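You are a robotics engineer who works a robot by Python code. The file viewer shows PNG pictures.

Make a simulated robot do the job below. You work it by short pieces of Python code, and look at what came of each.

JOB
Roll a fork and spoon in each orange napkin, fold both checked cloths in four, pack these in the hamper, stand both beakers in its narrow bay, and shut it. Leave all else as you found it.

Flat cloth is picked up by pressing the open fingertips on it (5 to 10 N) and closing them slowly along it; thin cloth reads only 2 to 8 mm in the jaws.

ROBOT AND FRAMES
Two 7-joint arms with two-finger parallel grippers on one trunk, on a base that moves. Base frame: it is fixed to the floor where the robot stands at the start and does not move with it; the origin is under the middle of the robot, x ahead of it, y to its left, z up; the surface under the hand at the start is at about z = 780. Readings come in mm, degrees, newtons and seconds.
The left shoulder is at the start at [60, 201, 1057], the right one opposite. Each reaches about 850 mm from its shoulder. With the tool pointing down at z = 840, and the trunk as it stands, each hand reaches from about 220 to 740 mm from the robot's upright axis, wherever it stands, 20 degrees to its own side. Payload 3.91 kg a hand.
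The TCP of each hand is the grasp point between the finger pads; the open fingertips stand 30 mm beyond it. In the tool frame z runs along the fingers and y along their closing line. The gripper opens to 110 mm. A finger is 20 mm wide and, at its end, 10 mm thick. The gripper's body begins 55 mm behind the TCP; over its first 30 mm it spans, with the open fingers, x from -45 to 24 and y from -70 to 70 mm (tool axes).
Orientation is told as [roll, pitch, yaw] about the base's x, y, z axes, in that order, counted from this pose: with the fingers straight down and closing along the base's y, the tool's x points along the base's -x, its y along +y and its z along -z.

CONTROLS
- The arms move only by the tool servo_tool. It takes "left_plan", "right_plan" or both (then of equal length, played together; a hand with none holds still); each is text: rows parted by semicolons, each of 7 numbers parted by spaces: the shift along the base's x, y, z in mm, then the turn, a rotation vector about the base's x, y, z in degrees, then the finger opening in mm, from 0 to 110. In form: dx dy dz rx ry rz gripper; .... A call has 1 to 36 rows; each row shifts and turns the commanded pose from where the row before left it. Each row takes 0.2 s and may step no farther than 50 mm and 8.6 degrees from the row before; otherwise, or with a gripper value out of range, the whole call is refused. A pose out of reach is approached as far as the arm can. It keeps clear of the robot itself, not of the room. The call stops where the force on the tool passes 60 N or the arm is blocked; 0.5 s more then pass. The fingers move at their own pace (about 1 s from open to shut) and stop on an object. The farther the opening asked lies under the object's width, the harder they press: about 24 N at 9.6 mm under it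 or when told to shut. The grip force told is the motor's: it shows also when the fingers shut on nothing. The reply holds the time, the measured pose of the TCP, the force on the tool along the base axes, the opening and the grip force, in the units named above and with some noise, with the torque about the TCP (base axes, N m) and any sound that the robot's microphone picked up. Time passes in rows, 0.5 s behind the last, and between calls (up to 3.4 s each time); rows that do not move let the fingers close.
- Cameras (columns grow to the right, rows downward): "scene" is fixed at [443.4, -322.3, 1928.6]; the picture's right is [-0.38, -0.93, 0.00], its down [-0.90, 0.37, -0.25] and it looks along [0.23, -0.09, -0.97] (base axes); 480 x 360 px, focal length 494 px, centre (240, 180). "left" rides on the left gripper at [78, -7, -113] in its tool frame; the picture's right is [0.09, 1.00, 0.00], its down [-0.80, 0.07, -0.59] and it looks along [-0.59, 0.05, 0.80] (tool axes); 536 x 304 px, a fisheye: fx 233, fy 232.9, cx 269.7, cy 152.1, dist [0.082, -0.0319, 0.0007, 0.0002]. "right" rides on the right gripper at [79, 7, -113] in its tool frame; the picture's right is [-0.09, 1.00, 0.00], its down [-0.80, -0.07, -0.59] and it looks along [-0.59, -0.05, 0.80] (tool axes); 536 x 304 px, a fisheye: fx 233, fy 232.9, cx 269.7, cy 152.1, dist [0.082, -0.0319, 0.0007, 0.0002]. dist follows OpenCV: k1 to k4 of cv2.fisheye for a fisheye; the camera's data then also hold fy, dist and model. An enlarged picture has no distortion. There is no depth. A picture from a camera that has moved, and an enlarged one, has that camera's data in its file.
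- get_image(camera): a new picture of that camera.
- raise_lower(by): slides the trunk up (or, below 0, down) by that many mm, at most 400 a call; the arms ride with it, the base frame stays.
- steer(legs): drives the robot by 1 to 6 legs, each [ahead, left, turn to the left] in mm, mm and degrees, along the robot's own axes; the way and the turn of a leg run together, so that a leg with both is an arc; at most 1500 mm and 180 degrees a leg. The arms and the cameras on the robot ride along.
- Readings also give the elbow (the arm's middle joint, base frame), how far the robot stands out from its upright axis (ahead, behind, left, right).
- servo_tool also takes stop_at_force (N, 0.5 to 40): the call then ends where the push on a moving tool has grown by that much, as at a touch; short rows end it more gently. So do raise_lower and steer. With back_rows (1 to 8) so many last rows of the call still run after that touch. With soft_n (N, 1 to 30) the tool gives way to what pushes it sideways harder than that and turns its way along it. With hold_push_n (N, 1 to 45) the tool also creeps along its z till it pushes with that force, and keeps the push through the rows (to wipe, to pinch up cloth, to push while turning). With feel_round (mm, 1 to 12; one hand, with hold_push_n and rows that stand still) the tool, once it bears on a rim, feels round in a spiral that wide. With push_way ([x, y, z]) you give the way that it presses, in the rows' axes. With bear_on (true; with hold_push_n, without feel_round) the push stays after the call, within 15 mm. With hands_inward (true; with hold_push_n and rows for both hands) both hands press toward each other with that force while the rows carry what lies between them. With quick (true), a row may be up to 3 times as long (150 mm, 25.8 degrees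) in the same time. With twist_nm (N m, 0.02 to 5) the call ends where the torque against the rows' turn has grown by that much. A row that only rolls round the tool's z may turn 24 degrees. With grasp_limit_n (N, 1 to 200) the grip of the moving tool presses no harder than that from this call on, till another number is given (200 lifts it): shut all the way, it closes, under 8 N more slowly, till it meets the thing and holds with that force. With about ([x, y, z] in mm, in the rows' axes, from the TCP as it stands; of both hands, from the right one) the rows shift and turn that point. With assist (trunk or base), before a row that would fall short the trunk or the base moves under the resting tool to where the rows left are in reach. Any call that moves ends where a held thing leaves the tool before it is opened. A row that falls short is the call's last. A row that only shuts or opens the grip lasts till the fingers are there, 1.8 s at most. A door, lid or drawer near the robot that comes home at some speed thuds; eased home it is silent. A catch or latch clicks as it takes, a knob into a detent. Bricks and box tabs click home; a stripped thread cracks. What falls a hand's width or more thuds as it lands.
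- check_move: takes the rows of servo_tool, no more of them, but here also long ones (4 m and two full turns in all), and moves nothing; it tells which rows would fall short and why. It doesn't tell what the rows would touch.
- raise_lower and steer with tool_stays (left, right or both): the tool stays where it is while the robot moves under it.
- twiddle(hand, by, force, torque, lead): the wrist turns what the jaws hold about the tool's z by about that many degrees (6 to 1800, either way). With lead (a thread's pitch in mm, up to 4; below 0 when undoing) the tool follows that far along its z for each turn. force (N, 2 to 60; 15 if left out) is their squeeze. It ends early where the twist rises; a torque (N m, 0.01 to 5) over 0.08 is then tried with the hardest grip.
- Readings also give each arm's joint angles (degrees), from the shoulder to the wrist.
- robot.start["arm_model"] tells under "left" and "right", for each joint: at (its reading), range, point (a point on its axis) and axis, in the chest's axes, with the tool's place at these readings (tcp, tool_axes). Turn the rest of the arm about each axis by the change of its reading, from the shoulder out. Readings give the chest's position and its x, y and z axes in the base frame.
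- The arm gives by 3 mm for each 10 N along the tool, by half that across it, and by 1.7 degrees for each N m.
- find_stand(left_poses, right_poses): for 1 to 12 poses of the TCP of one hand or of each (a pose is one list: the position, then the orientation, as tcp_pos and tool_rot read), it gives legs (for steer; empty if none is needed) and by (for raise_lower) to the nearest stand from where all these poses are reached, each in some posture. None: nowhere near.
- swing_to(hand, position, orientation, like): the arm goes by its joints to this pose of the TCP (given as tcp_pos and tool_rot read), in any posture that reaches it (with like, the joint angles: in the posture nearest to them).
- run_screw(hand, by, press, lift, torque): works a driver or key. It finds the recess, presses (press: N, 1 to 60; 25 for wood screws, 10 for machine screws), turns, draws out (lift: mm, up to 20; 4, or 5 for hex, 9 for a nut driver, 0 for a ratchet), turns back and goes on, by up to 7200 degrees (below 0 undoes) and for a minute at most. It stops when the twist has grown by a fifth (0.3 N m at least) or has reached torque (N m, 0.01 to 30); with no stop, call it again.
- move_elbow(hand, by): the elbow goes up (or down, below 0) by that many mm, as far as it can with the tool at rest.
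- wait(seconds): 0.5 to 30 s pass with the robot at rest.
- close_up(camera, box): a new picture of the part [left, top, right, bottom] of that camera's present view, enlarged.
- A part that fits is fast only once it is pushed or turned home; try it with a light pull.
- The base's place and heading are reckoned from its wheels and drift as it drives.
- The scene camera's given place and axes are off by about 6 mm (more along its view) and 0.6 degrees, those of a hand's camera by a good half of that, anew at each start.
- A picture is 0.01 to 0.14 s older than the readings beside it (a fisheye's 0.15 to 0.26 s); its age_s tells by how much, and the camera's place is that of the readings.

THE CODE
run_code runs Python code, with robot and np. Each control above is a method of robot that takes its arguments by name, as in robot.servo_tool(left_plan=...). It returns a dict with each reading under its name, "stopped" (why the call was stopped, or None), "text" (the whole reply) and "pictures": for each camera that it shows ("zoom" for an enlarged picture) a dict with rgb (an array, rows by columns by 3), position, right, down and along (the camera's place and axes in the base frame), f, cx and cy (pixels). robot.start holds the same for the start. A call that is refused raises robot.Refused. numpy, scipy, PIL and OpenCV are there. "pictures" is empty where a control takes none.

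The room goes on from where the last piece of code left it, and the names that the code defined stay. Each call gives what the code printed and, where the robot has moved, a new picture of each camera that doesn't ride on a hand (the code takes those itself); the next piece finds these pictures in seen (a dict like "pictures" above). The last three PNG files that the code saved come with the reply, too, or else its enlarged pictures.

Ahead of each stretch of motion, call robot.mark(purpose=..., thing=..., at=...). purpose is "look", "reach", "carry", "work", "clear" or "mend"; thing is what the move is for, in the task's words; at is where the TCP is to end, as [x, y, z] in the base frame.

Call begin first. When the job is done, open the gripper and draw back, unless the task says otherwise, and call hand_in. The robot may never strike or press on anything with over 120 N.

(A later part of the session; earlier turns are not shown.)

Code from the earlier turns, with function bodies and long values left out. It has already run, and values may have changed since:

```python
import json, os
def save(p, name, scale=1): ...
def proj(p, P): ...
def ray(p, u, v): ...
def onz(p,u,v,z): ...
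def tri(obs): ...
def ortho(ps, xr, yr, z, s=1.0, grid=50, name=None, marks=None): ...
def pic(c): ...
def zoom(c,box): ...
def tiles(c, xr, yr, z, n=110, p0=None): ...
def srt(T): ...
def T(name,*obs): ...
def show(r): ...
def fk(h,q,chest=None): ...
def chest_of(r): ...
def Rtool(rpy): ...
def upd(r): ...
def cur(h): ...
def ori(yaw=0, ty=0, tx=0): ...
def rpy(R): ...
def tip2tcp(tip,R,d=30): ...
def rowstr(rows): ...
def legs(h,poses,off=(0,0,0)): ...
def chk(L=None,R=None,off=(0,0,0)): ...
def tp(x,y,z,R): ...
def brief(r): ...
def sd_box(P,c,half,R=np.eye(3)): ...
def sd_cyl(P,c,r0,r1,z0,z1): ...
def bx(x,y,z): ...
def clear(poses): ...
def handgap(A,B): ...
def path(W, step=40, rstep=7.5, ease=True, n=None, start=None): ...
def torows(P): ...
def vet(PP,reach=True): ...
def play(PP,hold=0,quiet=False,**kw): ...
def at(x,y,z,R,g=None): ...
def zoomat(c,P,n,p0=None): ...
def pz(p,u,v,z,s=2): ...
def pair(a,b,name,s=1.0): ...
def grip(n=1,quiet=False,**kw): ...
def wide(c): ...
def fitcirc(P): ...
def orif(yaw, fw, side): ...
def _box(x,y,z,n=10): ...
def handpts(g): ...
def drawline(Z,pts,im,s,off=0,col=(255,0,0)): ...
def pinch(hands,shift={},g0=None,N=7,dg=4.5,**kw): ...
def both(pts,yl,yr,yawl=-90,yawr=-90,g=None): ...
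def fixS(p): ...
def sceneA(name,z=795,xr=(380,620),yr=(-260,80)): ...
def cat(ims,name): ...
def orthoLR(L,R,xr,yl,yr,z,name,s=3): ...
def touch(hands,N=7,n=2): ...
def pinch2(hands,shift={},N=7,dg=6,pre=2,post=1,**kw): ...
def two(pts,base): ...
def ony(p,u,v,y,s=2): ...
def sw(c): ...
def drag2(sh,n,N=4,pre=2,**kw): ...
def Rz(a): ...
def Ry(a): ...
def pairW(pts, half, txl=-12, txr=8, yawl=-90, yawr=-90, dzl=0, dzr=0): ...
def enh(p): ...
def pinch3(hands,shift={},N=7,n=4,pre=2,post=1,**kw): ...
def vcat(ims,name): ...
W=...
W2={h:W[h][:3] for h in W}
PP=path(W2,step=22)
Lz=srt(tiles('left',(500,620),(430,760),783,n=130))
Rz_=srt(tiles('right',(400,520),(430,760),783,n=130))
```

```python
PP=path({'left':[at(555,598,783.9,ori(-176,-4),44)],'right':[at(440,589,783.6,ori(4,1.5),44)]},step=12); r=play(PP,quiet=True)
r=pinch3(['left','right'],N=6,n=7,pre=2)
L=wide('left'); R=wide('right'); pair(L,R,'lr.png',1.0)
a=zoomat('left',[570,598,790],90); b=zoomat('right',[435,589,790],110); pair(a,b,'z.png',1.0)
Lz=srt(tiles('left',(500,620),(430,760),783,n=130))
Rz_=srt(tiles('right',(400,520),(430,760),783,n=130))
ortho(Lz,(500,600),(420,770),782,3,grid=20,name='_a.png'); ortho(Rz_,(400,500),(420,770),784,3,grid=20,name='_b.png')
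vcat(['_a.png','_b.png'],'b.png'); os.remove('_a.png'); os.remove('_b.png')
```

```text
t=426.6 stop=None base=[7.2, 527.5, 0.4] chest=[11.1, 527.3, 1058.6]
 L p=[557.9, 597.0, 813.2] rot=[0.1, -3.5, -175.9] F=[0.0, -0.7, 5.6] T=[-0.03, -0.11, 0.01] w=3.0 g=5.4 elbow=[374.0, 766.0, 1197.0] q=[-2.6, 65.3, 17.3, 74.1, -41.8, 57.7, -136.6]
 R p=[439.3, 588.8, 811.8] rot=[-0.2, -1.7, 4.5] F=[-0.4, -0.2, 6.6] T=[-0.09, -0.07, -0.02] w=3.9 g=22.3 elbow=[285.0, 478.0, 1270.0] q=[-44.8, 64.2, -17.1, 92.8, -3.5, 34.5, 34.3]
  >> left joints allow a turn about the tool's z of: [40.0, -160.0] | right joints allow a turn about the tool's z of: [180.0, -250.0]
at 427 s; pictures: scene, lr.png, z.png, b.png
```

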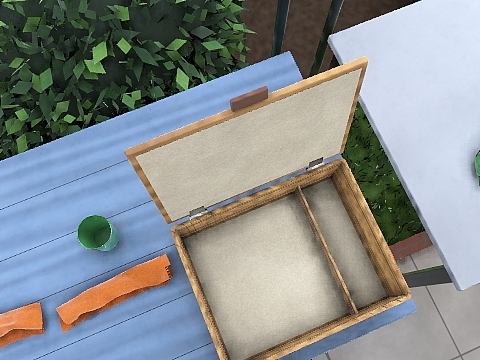

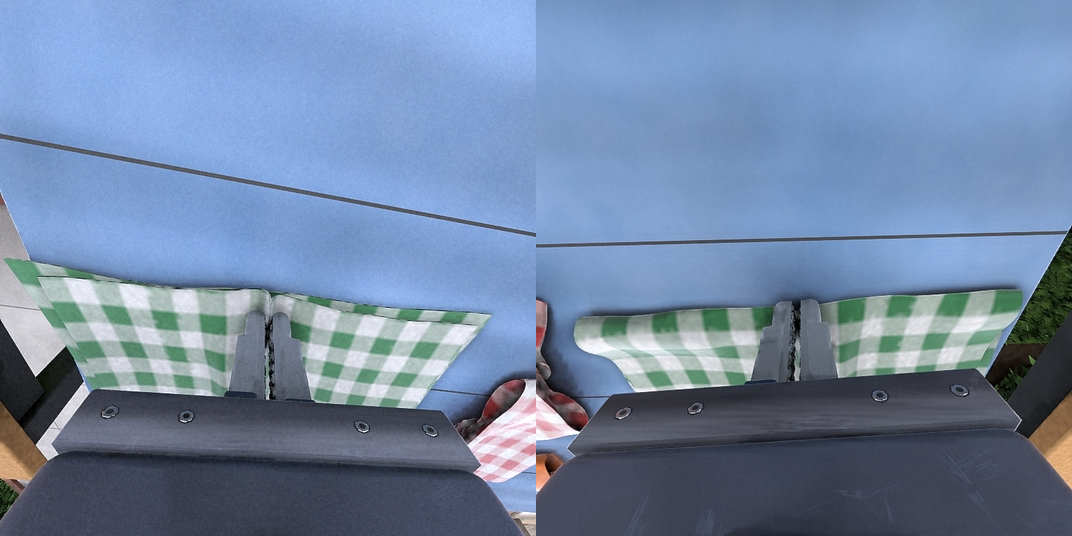

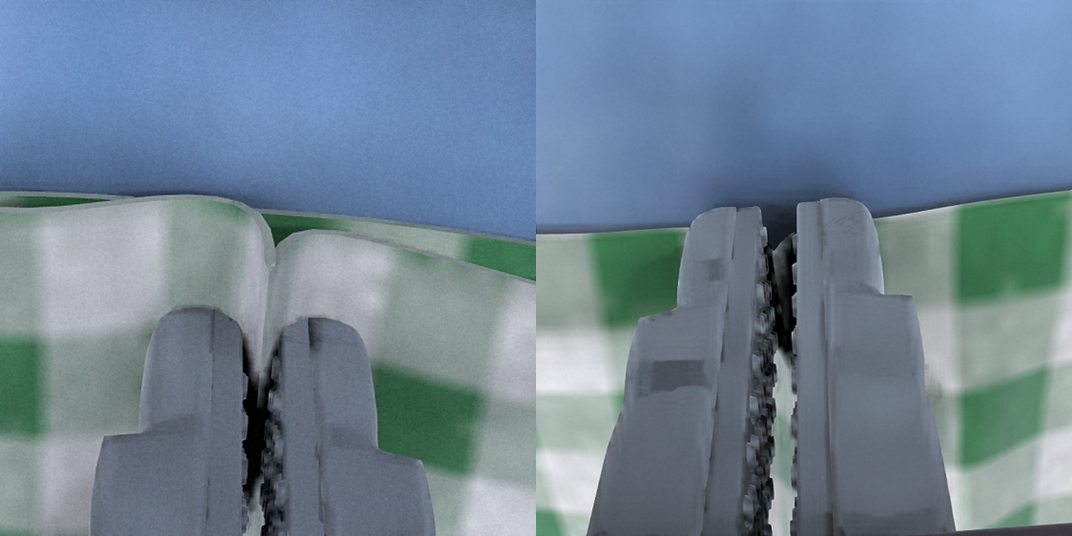

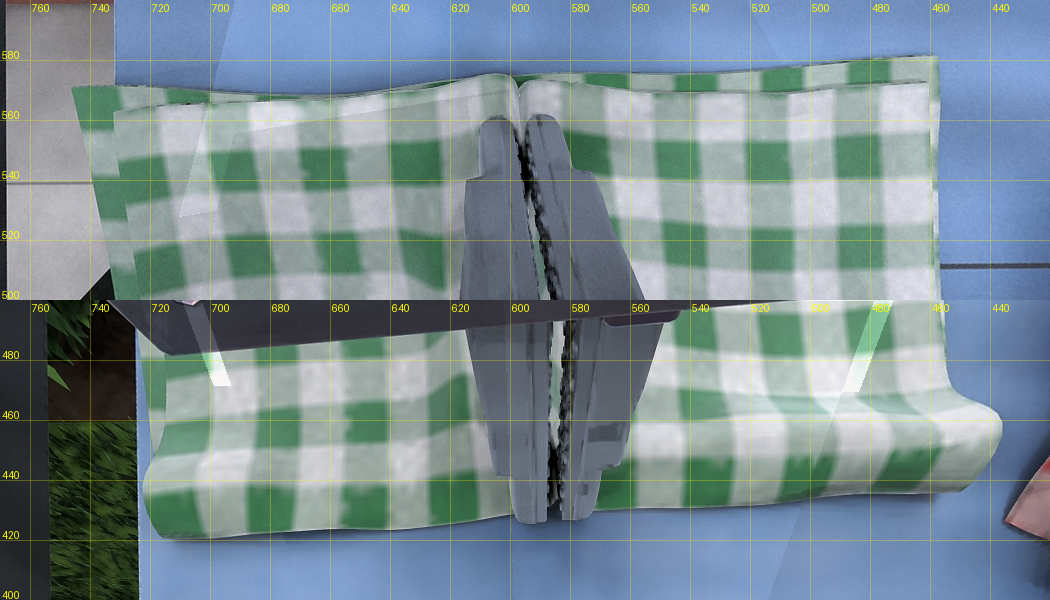

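```python
robot.mark(purpose='mend',thing='green checked cloth: bare the lower layer at the crease',at=[545,597,820])
PP=path({'left':[at(552,597.5,788,ori(-176,-8),0),at(540,597,789,ori(-176,-13),0)]},step=7); vet(PP); r=play(PP)
r=grip(1,quiet=True,left=48)
PP=path({'left':[at(556,598,797,ori(-176,-15),48)]},step=10); r=play(PP)
a=zoomat('left',[565,598,785],130); save(a,'z.png',1.3)
Lz=srt(tiles('left',(500,620),(430,760),783,n=130))
ortho(Lz,(520,600),(500,700),782,5,grid=10,name='b.png')
```

```text
left 4 rows; clearance {}
hand gap 14
every row is in reach
t=428.1 stop=None base=[7.2, 527.5, 0.4] chest=[11.4, 527.4, 1058.6]
 L p=[546.2, 597.7, 815.4] rot=[-1.2, -13.2, -175.8] F=[0.0, -0.2, 0.5] T=[0.03, -0.04, 0.01] w=2.7 g=5.4 elbow=[382.0, 762.0, 1178.0] q=[-2.0, 68.6, 19.1, 67.3, -37.0, 69.4, -141.2]
 R p=[439.4, 588.9, 811.8] rot=[-0.2, -1.7, 4.5] F=[-0.4, -0.2, 6.5] T=[-0.1, -0.06, -0.02] w=3.9 g=22.3 elbow=[285.0, 478.0, 1271.0] q=[-44.8, 64.2, -17.1, 92.9, -3.5, 34.5, 34.4]
  >> left joints allow a turn about the tool's z of: [40.0, -260.0]
t=430.3 stop=None base=[7.2, 527.5, 0.4] chest=[11.5, 527.3, 1058.6]
 L p=[564.1, 598.3, 825.8] rot=[-1.5, -15.0, -175.8] F=[0.1, 0.0, 0.1] T=[0.02, 0.0, 0.01] w=47.4 g=0.1 elbow=[387.0, 755.0, 1168.0] q=[-2.6, 70.9, 19.6, 59.7, -35.7, 75.6, -144.2]
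 R p=[439.4, 588.9, 811.8] rot=[-0.2, -1.7, 4.5] F=[-0.5, -0.5, 6.9] T=[-0.08, -0.05, -0.02] w=3.9 g=21.9 elbow=[285.0, 478.0, 1271.0] q=[-44.9, 64.2, -17.1, 92.9, -3.5, 34.5, 34.4]
  >> left joints allow a turn about the tool's z of: [30.0, -280.0]
at 430 s; pictures: scene, z.png, b.png
```

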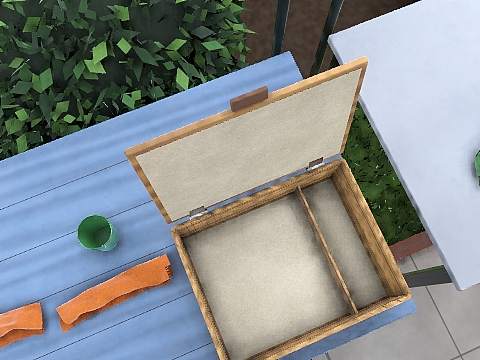

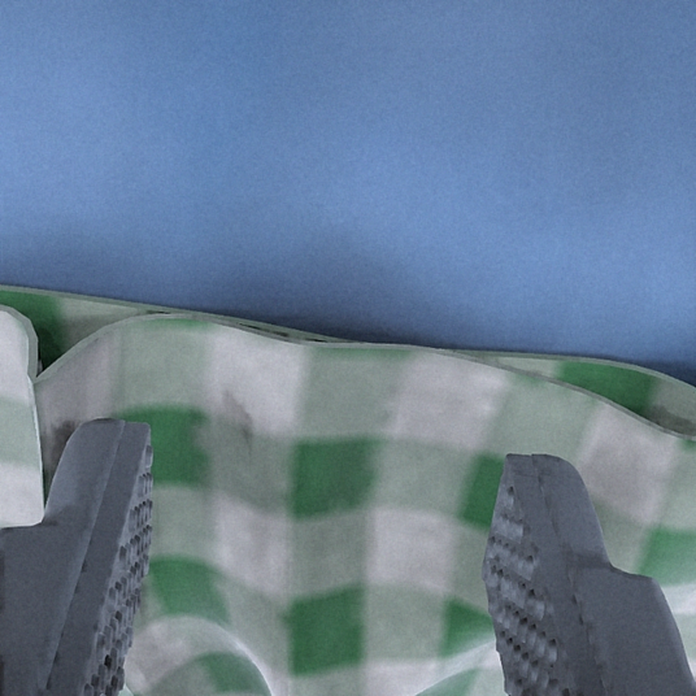

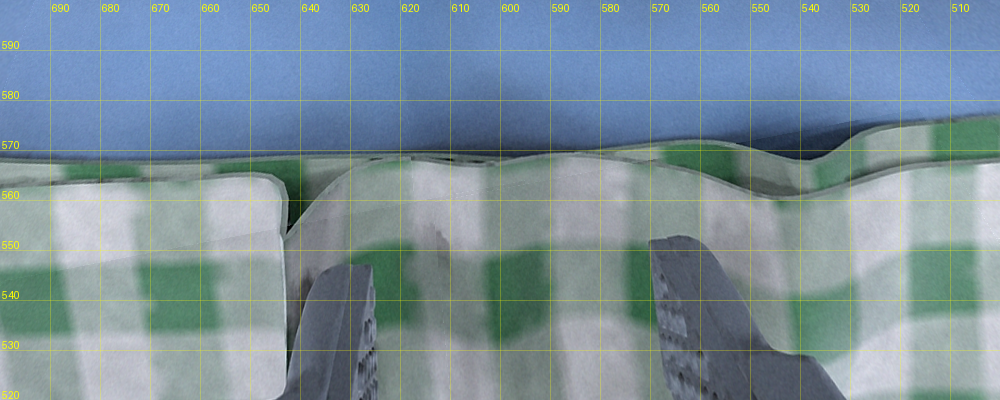

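```python
robot.mark(purpose='mend',thing='green checked cloth: raise both layers as a ridge',at=[455,590,900])
W={'left':[at(566,598,822,ori(-176,-16),60),at(575,598,835,ori(-176,-17),70)],'right':[at(442,589,825,ori(4,4),0),at(452,591,868,ori(4,8),0)]}
PP=path(W,step=14); vet(PP); r=play(PP)
L=wide('left'); R=sw('right'); pair(L,R,'lr.png',1.3)
a=zoomat('left',[545,598,790],170); save(a,'z.png',1.5)
```

```text
left 8 rows; clearance {}
right 8 rows; clearance {}
hand gap 52
every row is in reach
t=432.4 stop=None base=[7.2, 527.5, 0.4] chest=[11.8, 527.5, 1058.6]
 L p=[584.2, 598.4, 863.6] rot=[-1.0, -16.7, -175.9] F=[-0.3, 0.2, -0.2] T=[-0.03, -0.03, 0.02] w=69.0 g=0.0 elbow=[387.0, 746.0, 1168.0] q=[-4.1, 71.3, 20.7, 50.8, -33.8, 84.4, -147.6]
 R p=[447.3, 591.6, 895.5] rot=[-0.8, -7.8, 4.0] F=[-0.1, 0.3, 0.1] T=[-0.03, -0.01, -0.02] w=3.9 g=22.2 elbow=[238.0, 461.0, 1319.0] q=[-52.1, 54.0, -21.4, 95.2, -5.8, 39.3, 37.8]
  >> left joints allow a turn about the tool's z of: [30.0, -230.0] | right joints allow a turn about the tool's z of: [180.0, -250.0]
at 432 s; pictures: scene, lr.png, z.png
```

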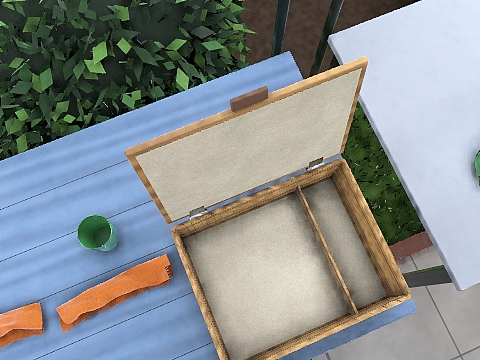

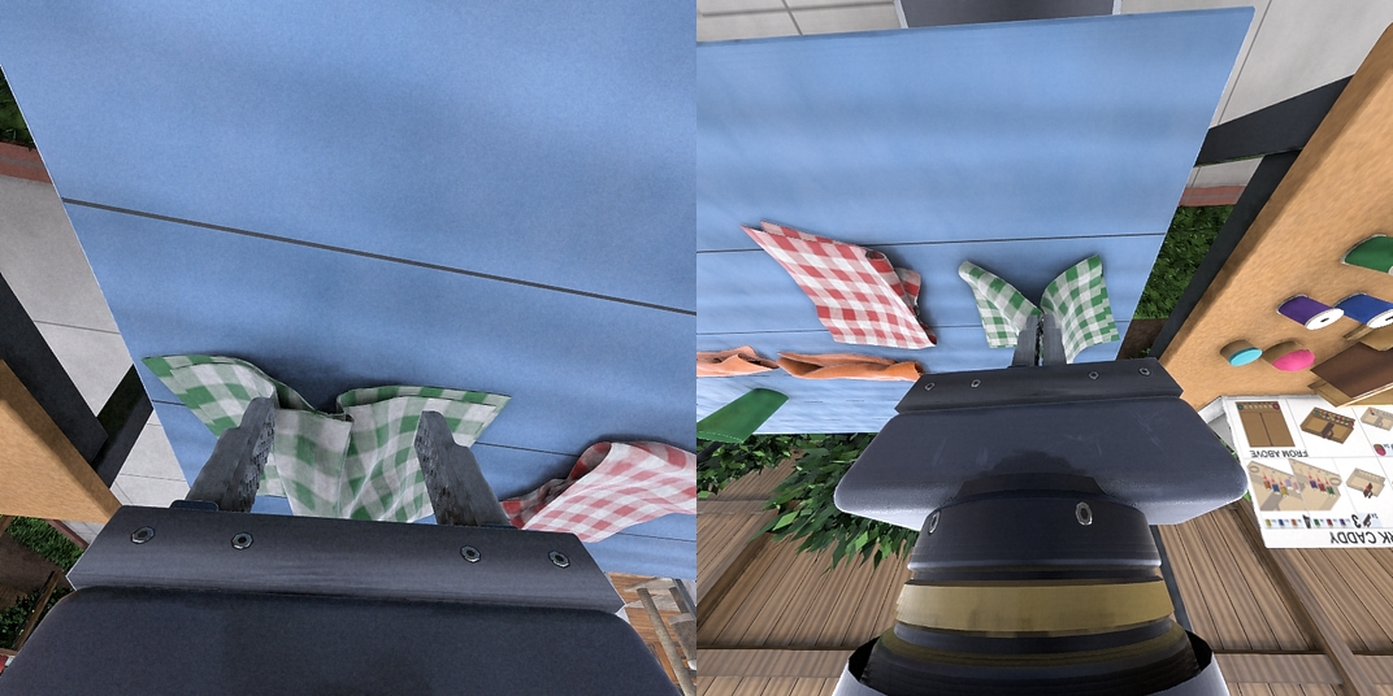

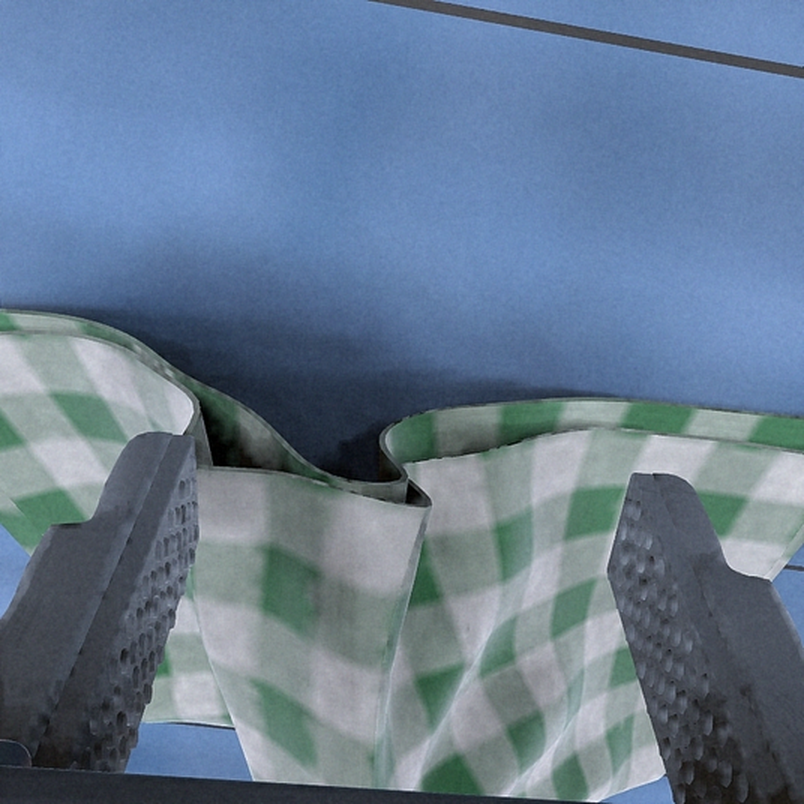

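```python
ZA=a; print(ZA['position'])
C=np.array([450,591,880.])
for nm,(u,v) in dict(top_right=(430,503),bot_right=(405,482),top_left=(200,467),footR=(385,435),footL=(150,345),flatR=(560,400)).items():
    d=ray(ZA,u/1.5,v/1.5); 
    print(nm,[ (z,np.round(onz(ZA,u/1.5,v/1.5,z)[:2]).tolist(),round(np.linalg.norm(onz(ZA,u/1.5,v/1.5,z)-C))) for z in (781,795,805,815,825,835)])
```

```text
[691.8 611.7 949.5]
top_right [(781, [516.0, 587.0], 119), (795, [530.0, 589.0], 117), (805, [541.0, 591.0], 118), (815, [551.0, 592.0], 120), (825, [562.0, 594.0], 125), (835, [572.0, 595.0], 130)]
bot_right [(781, [522.0, 595.0], 122), (795, [536.0, 596.0], 121), (805, [546.0, 597.0], 122), (815, [556.0, 598.0], 125), (825, [566.0, 599.0], 129), (835, [576.0, 600.0], 134)]
top_left [(781, [517.0, 644.0], 131), (795, [532.0, 642.0], 128), (805, [542.0, 640.0], 128), (815, [552.0, 638.0], 130), (825, [563.0, 636.0], 133), (835, [573.0, 634.0], 138)]
footR [(781, [536.0, 601.0], 132), (795, [549.0, 602.0], 131), (805, [558.0, 603.0], 132), (815, [568.0, 604.0], 135), (825, [577.0, 604.0], 139), (835, [586.0, 605.0], 144)]
footL [(781, [552.0, 654.0], 156), (795, [564.0, 651.0], 154), (805, [572.0, 648.0], 154), (815, [580.0, 646.0], 156), (825, [589.0, 643.0], 158), (835, [597.0, 641.0], 161)]
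flatR [(781, [554.0, 565.0], 146), (795, [565.0, 569.0], 145), (805, [573.0, 571.0], 146), (815, [582.0, 574.0], 148), (825, [590.0, 577.0], 151), (835, [598.0, 580.0], 155)]
at 432 s; pictures: none, as the robot has not moved
```

```python
robot.mark(purpose='reach',thing='green checked cloth: ridge at the open edge',at=[547,596,833])
W={'left':[at(556,596,846,ori(-178,-18),44),at(546,595,830,ori(-179,-18),42),at(538,595,804,ori(-179,-18),42)]}
PP=path(W,step=11); vet(PP); r=play(PP)
a=zoomat('left',[548,596,805],150); save(a,'z.png',1.5)
```

```text
left 8 rows; clearance {}
hand gap 51
every row is in reach
t=434.8 stop=None base=[7.2, 527.5, 0.4] chest=[11.7, 527.5, 1058.6]
 L p=[547.1, 595.2, 831.8] rot=[-0.7, -18.3, -178.7] F=[0.1, 0.0, -0.1] T=[-0.01, 0.01, 0.01] w=42.3 g=0.2 elbow=[385.0, 757.0, 1171.0] q=[-2.4, 70.1, 20.5, 61.6, -34.5, 77.9, -146.2]
 R p=[447.7, 591.1, 895.4] rot=[-0.8, -7.7, 4.0] F=[-0.1, 0.3, 0.0] T=[-0.04, 0.0, -0.03] w=3.9 g=22.4 elbow=[238.0, 461.0, 1319.0] q=[-51.9, 54.0, -21.4, 95.2, -5.8, 39.2, 37.7]
  >> left joints allow a turn about the tool's z of: [30.0, -170.0]
at 435 s; pictures: scene, z.png
```

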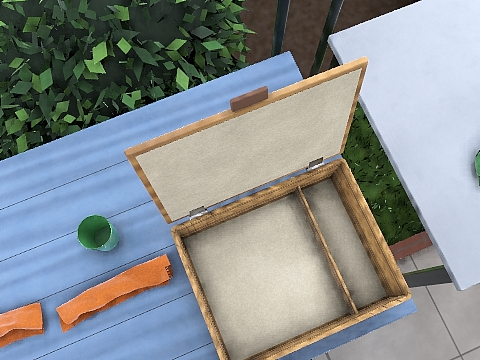

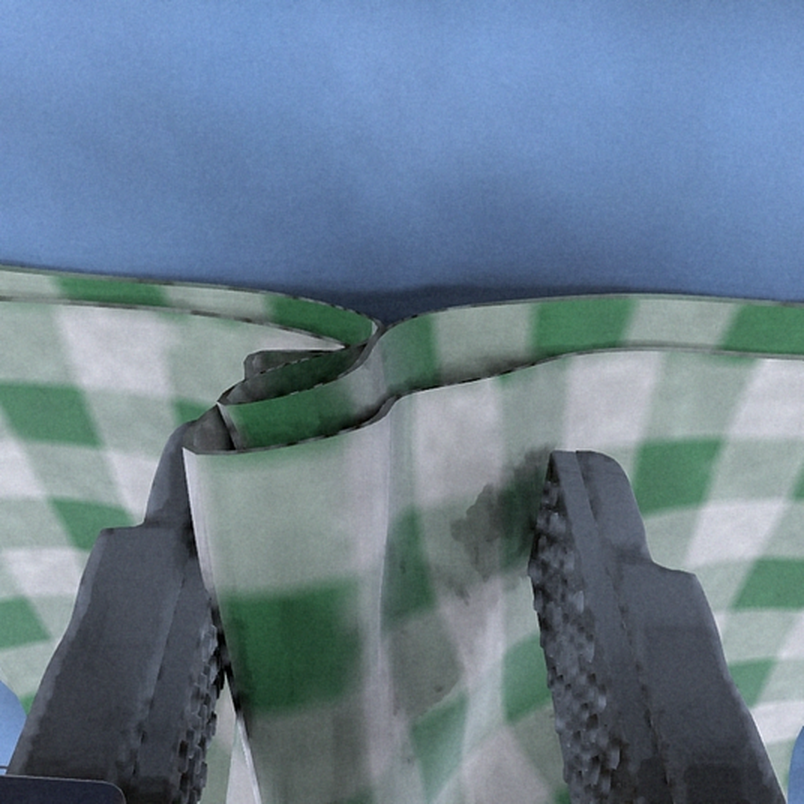

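```python
r=grip(1,left=0)
a=zoomat('left',[548,596,805],150); save(a,'z.png',1.5)
```

```text
t=436.1 stop=None base=[7.2, 527.5, 0.4] chest=[11.7, 527.5, 1058.6]
 L p=[546.7, 594.5, 832.5] rot=[-0.5, -18.2, -178.8] F=[-0.5, 0.0, 0.0] T=[0.01, -0.08, 0.0] w=4.2 g=24.1 elbow=[385.0, 758.0, 1172.0] q=[-2.4, 69.9, 20.6, 61.9, -34.4, 77.6, -146.2]
 R p=[447.7, 591.1, 895.4] rot=[-0.8, -7.7, 4.0] F=[-0.3, 0.4, 0.0] T=[-0.05, -0.02, -0.03] w=3.9 g=22.2 elbow=[238.0, 461.0, 1319.0] q=[-51.9, 54.0, -21.4, 95.2, -5.8, 39.2, 37.7]
  >> left joints allow a turn about the tool's z of: [30.0, -170.0]
at 436 s; pictures: scene, z.png
```

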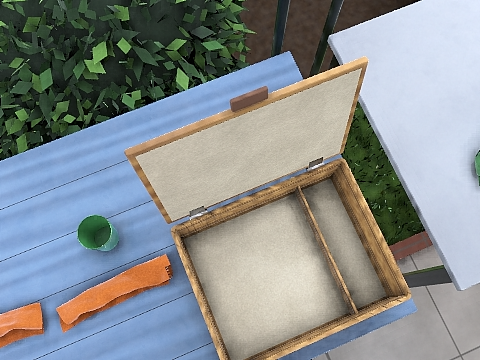

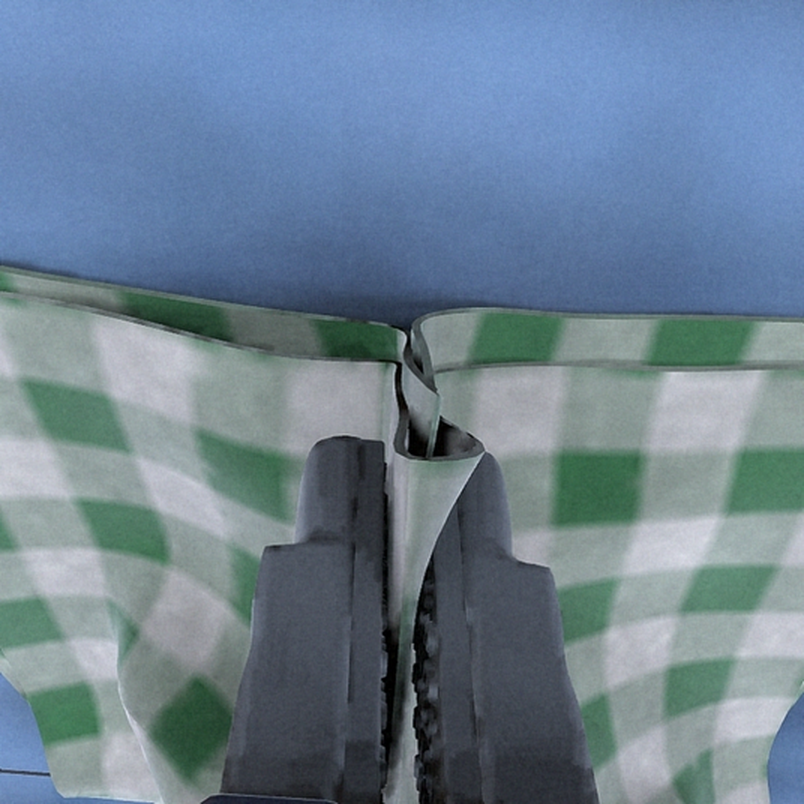

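```python
Lz=srt(tiles('left',(420,600),(460,740),783,n=120))
ortho(Lz,(460,590),(460,740),784,4,grid=20,name='b.png')
save(wide('left'),'z.png',2)
```

```text
at 436 s; pictures: b.png, z.png
```

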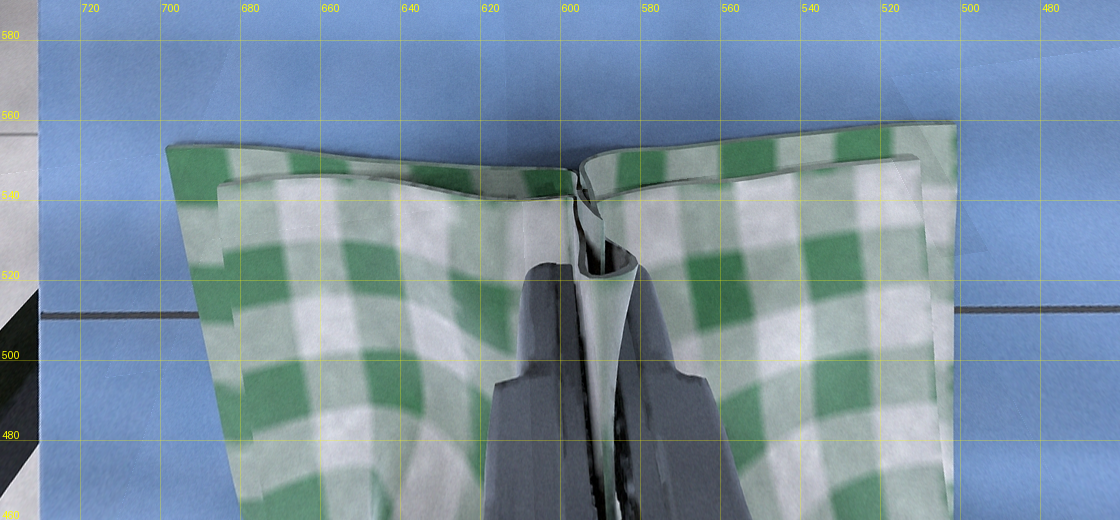

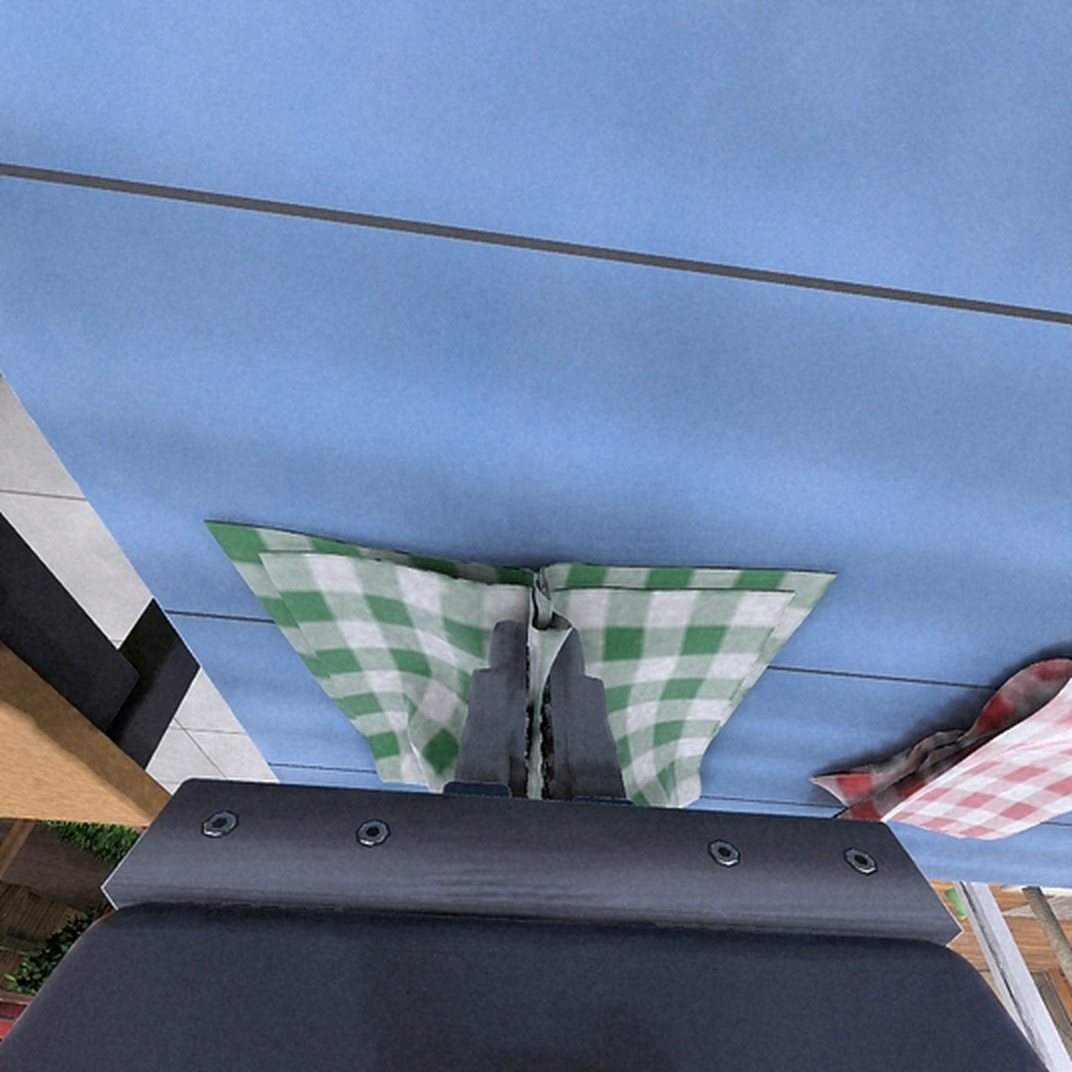

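```python
MG=dict(txl=-2.5,txr=5.5,yawl=-90,yawr=90)
robot.mark(purpose='work',thing='green checked cloth: second fold',at=[335,650,960])
W=pairW([(500,594,886,-87,0),(495,594,935,-82,0),(460,594,952,-55,-1),(385,592,952,-20,-5),(335,590,948,0,-9)],57.5,dzl=-15,**MG)
PP=path(W,step=26,rstep=8); vet(PP); print([round(handgap([a],[b])) for a,b in zip(PP['left'],PP['right'])])
print([round(np.linalg.norm((a[0]+a[1][:,2]*30)-(b[0]+b[1][:,2]*30))) for a,b in zip(PP['left'],PP['right'])])
r=play(PP)
L=wide('left'); R=wide('right'); pair(L,R,'lr.png',1.3)
```

```text
left 17 rows; clearance {}
right 17 rows; clearance {}
hand gap 22
every row is in reach
[52, 46, 36, 24, 25, 24, 23, 22, 23, 24, 24, 24, 24, 24, 23, 23, 24, 24]
[106, 106, 111, 115, 116, 116, 116, 115, 115, 116, 116, 116, 116, 116, 116, 115, 116, 116]
t=439.9 stop=None base=[7.2, 527.5, 0.4] chest=[10.7, 527.2, 1058.6]
 L p=[340.2, 648.9, 963.0] rot=[-9.0, -2.6, -89.4] F=[-0.9, -3.6, -0.8] T=[0.04, -0.11, -0.03] w=4.2 g=23.9 elbow=[186.0, 813.0, 1364.0] q=[-12.4, 21.0, 7.9, 119.4, -19.2, 56.1, -55.2]
 R p=[340.0, 529.9, 978.0] rot=[9.2, -5.8, 88.9] F=[0.7, 3.5, 0.7] T=[0.07, 0.05, -0.05] w=3.6 g=22.1 elbow=[217.0, 307.0, 1363.0] q=[-30.2, 30.2, 6.1, 110.4, -10.9, 55.7, -44.1]
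  >> left joints allow a turn about the tool's z of: [170.0, -310.0] | right joints allow a turn about the tool's z of: [160.0, -160.0]
at 440 s; pictures: scene, lr.png
```

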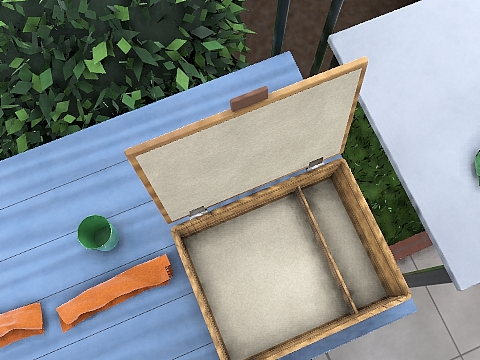

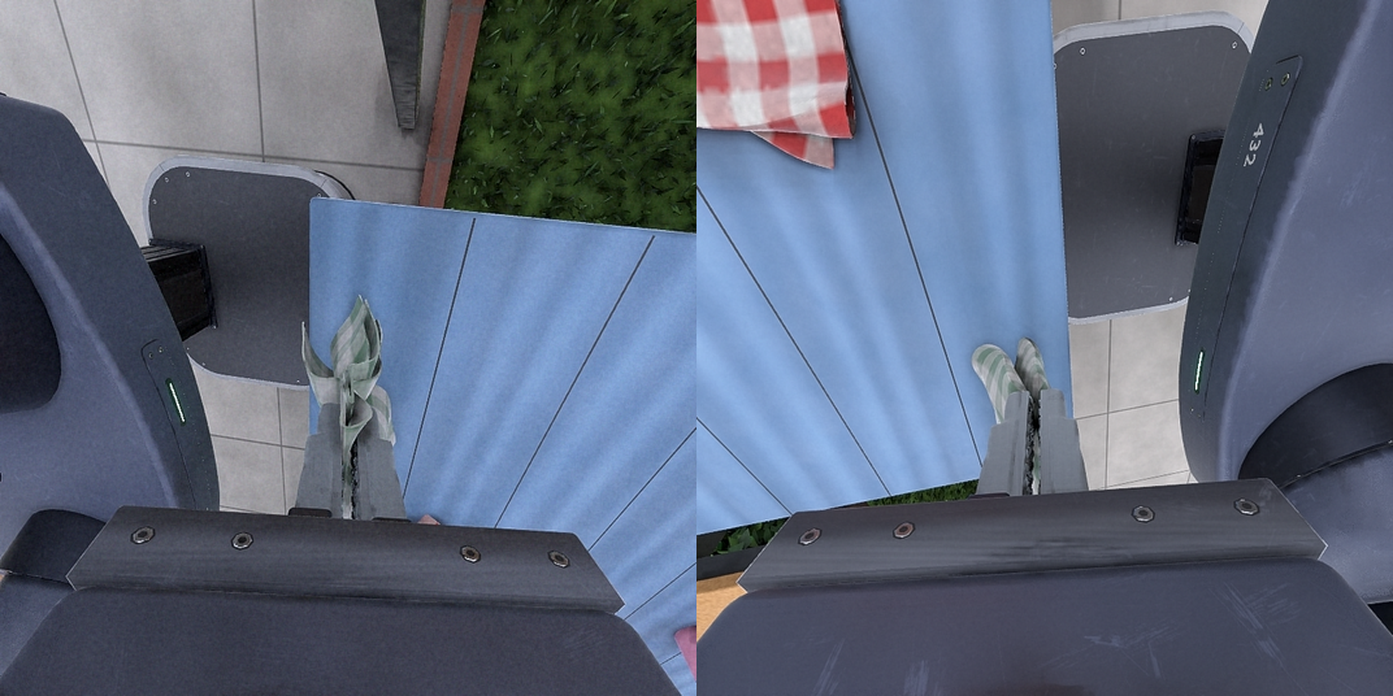

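```python
robot.mark(purpose='work',thing='green checked cloth: lay down the second fold',at=[512,647,823])
pts=[(350,932,-18),(372,914,-24),(405,895,-25),(445,860,-26),(482,821,-27),(504,802,-28),(514,797,-28)]
off=[(-3,-15),(-5,-14),(-8,-13),(-11,-11),(-14,-6),(-16,-1),(-16,0)]
Wr=pairW([(x,590,z,0,t) for x,z,t in pts],55,**MG)['right']
Wl=pairW([(x+o[0],590,z+o[1],0,t) for (x,z,t),o in zip(pts,off)],55,**MG)['left']
PP=path({'left':Wl,'right':Wr},step=20); vet(PP); r=play(PP)
Lz=srt(tiles('left',(340,560),(560,700),783,n=130))
Rz_=srt(tiles('right',(340,560),(480,620),783,n=130))
orthoLR(Lz,Rz_,(340,560),(560,710),(480,630),784,'b.png',s=3.5)
L=wide('left'); R=wide('right'); pair(L,R,'lr.png',1.0)
```

```text
left 14 rows; clearance {}
right 14 rows; clearance {}
hand gap 19
every row is in reach
t=443.3 stop=None base=[7.2, 527.5, 0.4] chest=[12.1, 527.2, 1058.9]
 L p=[511.4, 646.1, 823.5] rot=[-28.1, -1.8, -89.2] F=[-1.0, -1.0, 1.4] T=[0.08, -0.04, -0.03] w=4.5 g=23.7 elbow=[377.0, 759.0, 1192.0] q=[-3.5, 66.6, 4.6, 66.1, -17.2, 78.8, -70.3]
 R p=[527.6, 531.5, 823.7] rot=[28.3, -4.8, 87.5] F=[-0.1, 1.2, 0.4] T=[-0.04, -0.04, 0.0] w=3.6 g=22.0 elbow=[388.0, 376.0, 1162.0] q=[-14.2, 76.2, 3.2, 52.2, -7.5, 82.3, -64.6]
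  >> left joints allow a turn about the tool's z of: [120.0, -280.0] | right joints allow a turn about the tool's z of: [150.0, -120.0]
at 443 s; pictures: scene, b.png, lr.png
```

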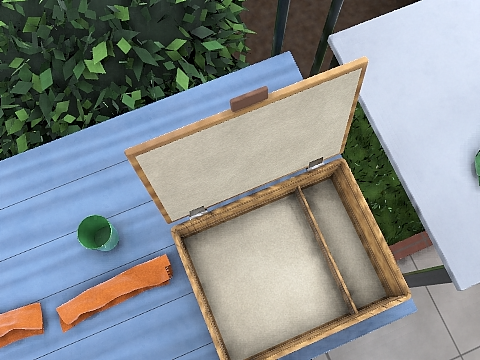

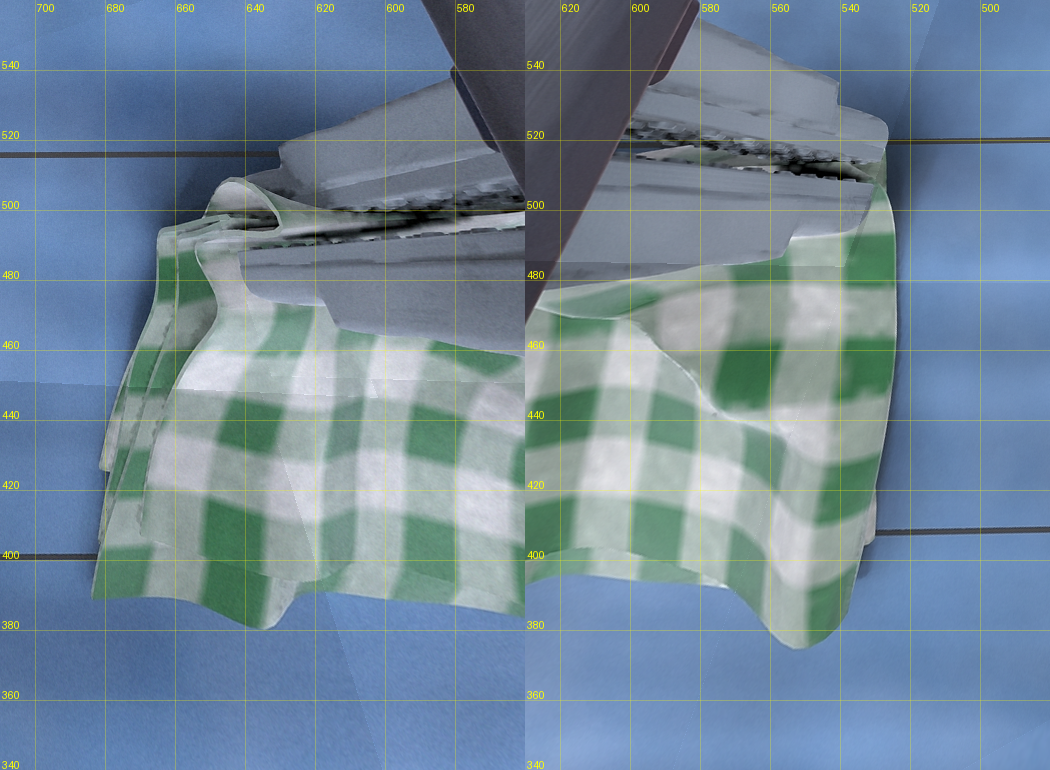

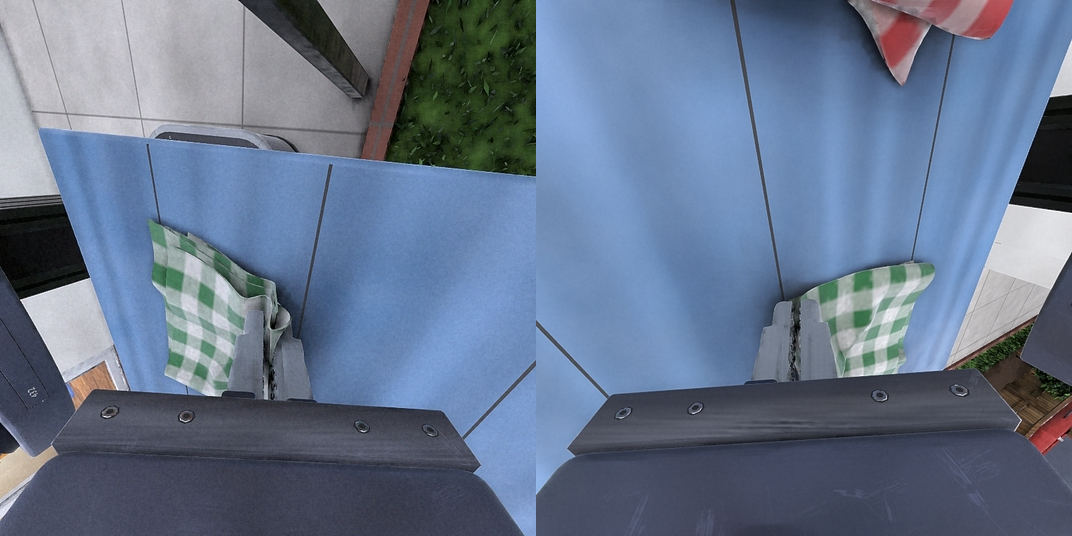

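```python
robot.mark(purpose='clear',thing='green checked cloth',at=[545,648,890])
r=grip(1,quiet=True,left=17,right=17)
W=pairW([(522,590,798,0,-22,19,19),(546,590,796,0,-12,19,19),(566,590,798,0,-5,20,20),(568,590,825,0,-1,24,24),(545,590,862,0,0,30,30)],55,**MG)
PP=path(W,step=15); vet(PP); r=play(PP)
Lz=srt(tiles('left',(350,580),(540,720),783,n=110))
Rz_=srt(tiles('right',(350,580),(480,660),783,n=110))
orthoLR(Lz,Rz_,(360,580),(550,710),(490,650),786,'b.png',s=3.5)
L=wide('left'); R=wide('right'); pair(L,R,'lr.png',1.3)
```

```text
left 10 rows; clearance {}
right 10 rows; clearance {}
hand gap 18
every row is in reach
t=446.5 stop=None base=[7.2, 527.5, 0.4] chest=[11.8, 527.3, 1058.8]
 L p=[545.1, 646.0, 892.6] rot=[0.2, -2.9, -90.0] F=[-0.5, 0.0, 0.0] T=[0.0, -0.08, 0.02] w=30.3 g=0.1 elbow=[318.0, 773.0, 1282.0] q=[-8.3, 48.4, 2.8, 84.7, -24.4, 52.4, -64.2]
 R p=[545.3, 532.1, 892.5] rot=[-0.1, -5.2, 90.2] F=[0.0, 0.3, -0.3] T=[-0.05, 0.01, 0.0] w=30.3 g=0.1 elbow=[330.0, 364.0, 1272.0] q=[-22.4, 56.4, -1.4, 76.9, -16.0, 53.1, -58.0]
  >> left joints allow a turn about the tool's z of: [130.0, -290.0] | right joints allow a turn about the tool's z of: [160.0, -130.0]
at 447 s; pictures: scene, b.png, lr.png
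```

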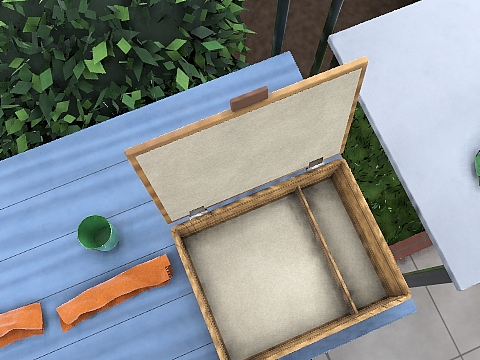

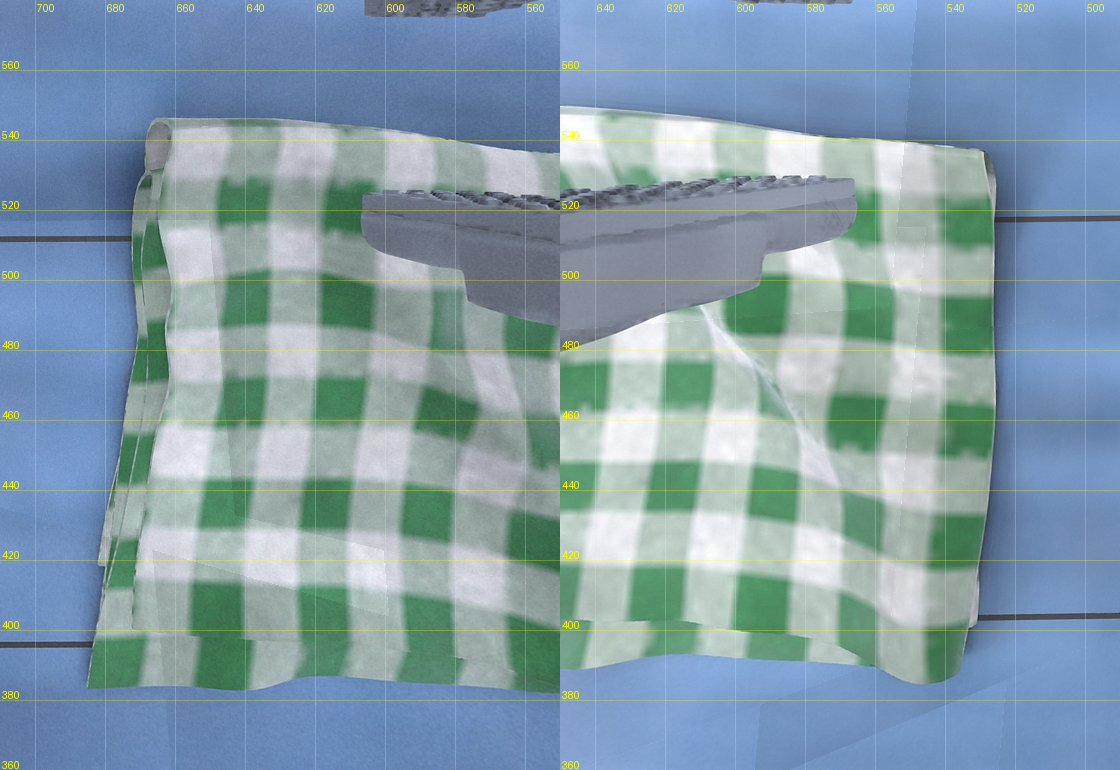

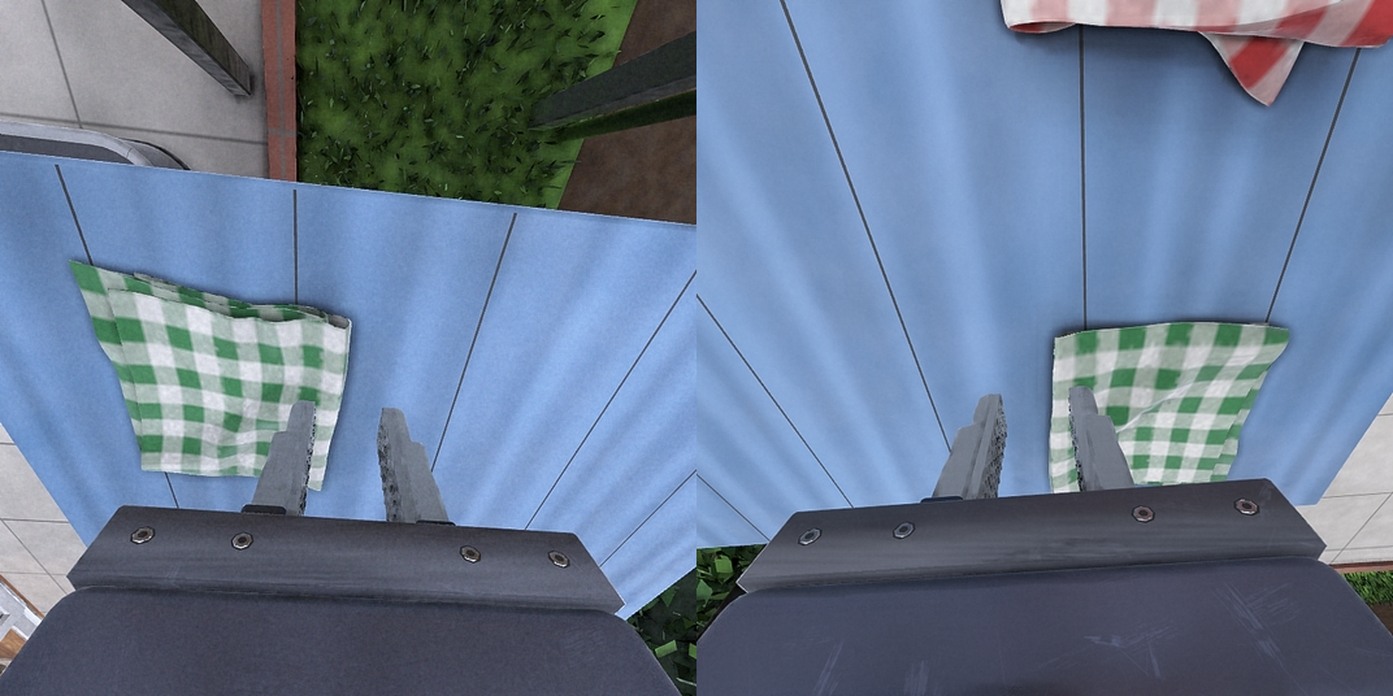

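```python
robot.mark(purpose='reach',thing='folded green checked cloth',at=[530,652,815])
ps=-5.4
def R_(h,psi,ty,tx): return Rz(psi)@Ry(-ty)@ori(-90 if h=='left' else 90,0,tx)
W={'left':[at(531,651,825,R_('left',ps,-3.5,-4),40),at(529,651,784.8,R_('left',ps,-3.5,-4),40)],
   'right':[at(526,547,825,R_('right',ps,-3.5,4.5),33),at(523,547,785,R_('right',ps,-3.5,4.5),33)]}
PP=path(W,step=18); vet(PP); r=play(PP)
L=wide('left'); R=wide('right'); pair(L,R,'lr.png',1.3)
```

```text
left 6 rows; clearance {}
right 6 rows; clearance {}
hand gap 14
every row is in reach
t=448.2 stop=None base=[7.2, 527.5, 0.4] chest=[11.9, 527.3, 1058.9]
 L p=[531.0, 652.6, 814.9] rot=[-3.6, -3.7, -95.2] F=[0.0, -0.4, 1.4] T=[0.03, -0.02, 0.02] w=40.2 g=0.0 elbow=[350.0, 775.0, 1240.0] q=[-4.0, 56.8, 3.1, 84.8, -26.1, 47.3, -69.8]
 R p=[524.3, 544.2, 814.7] rot=[3.6, -4.7, 84.2] F=[-0.1, 0.6, 0.2] T=[-0.09, -0.01, 0.0] w=33.3 g=0.2 elbow=[353.0, 386.0, 1234.0] q=[-22.0, 64.8, -2.6, 78.0, -14.7, 46.3, -51.8]
  >> left joints allow a turn about the tool's z of: [120.0, -160.0] | right joints allow a turn about the tool's z of: [150.0, -140.0]
at 448 s; pictures: scene, lr.png
```

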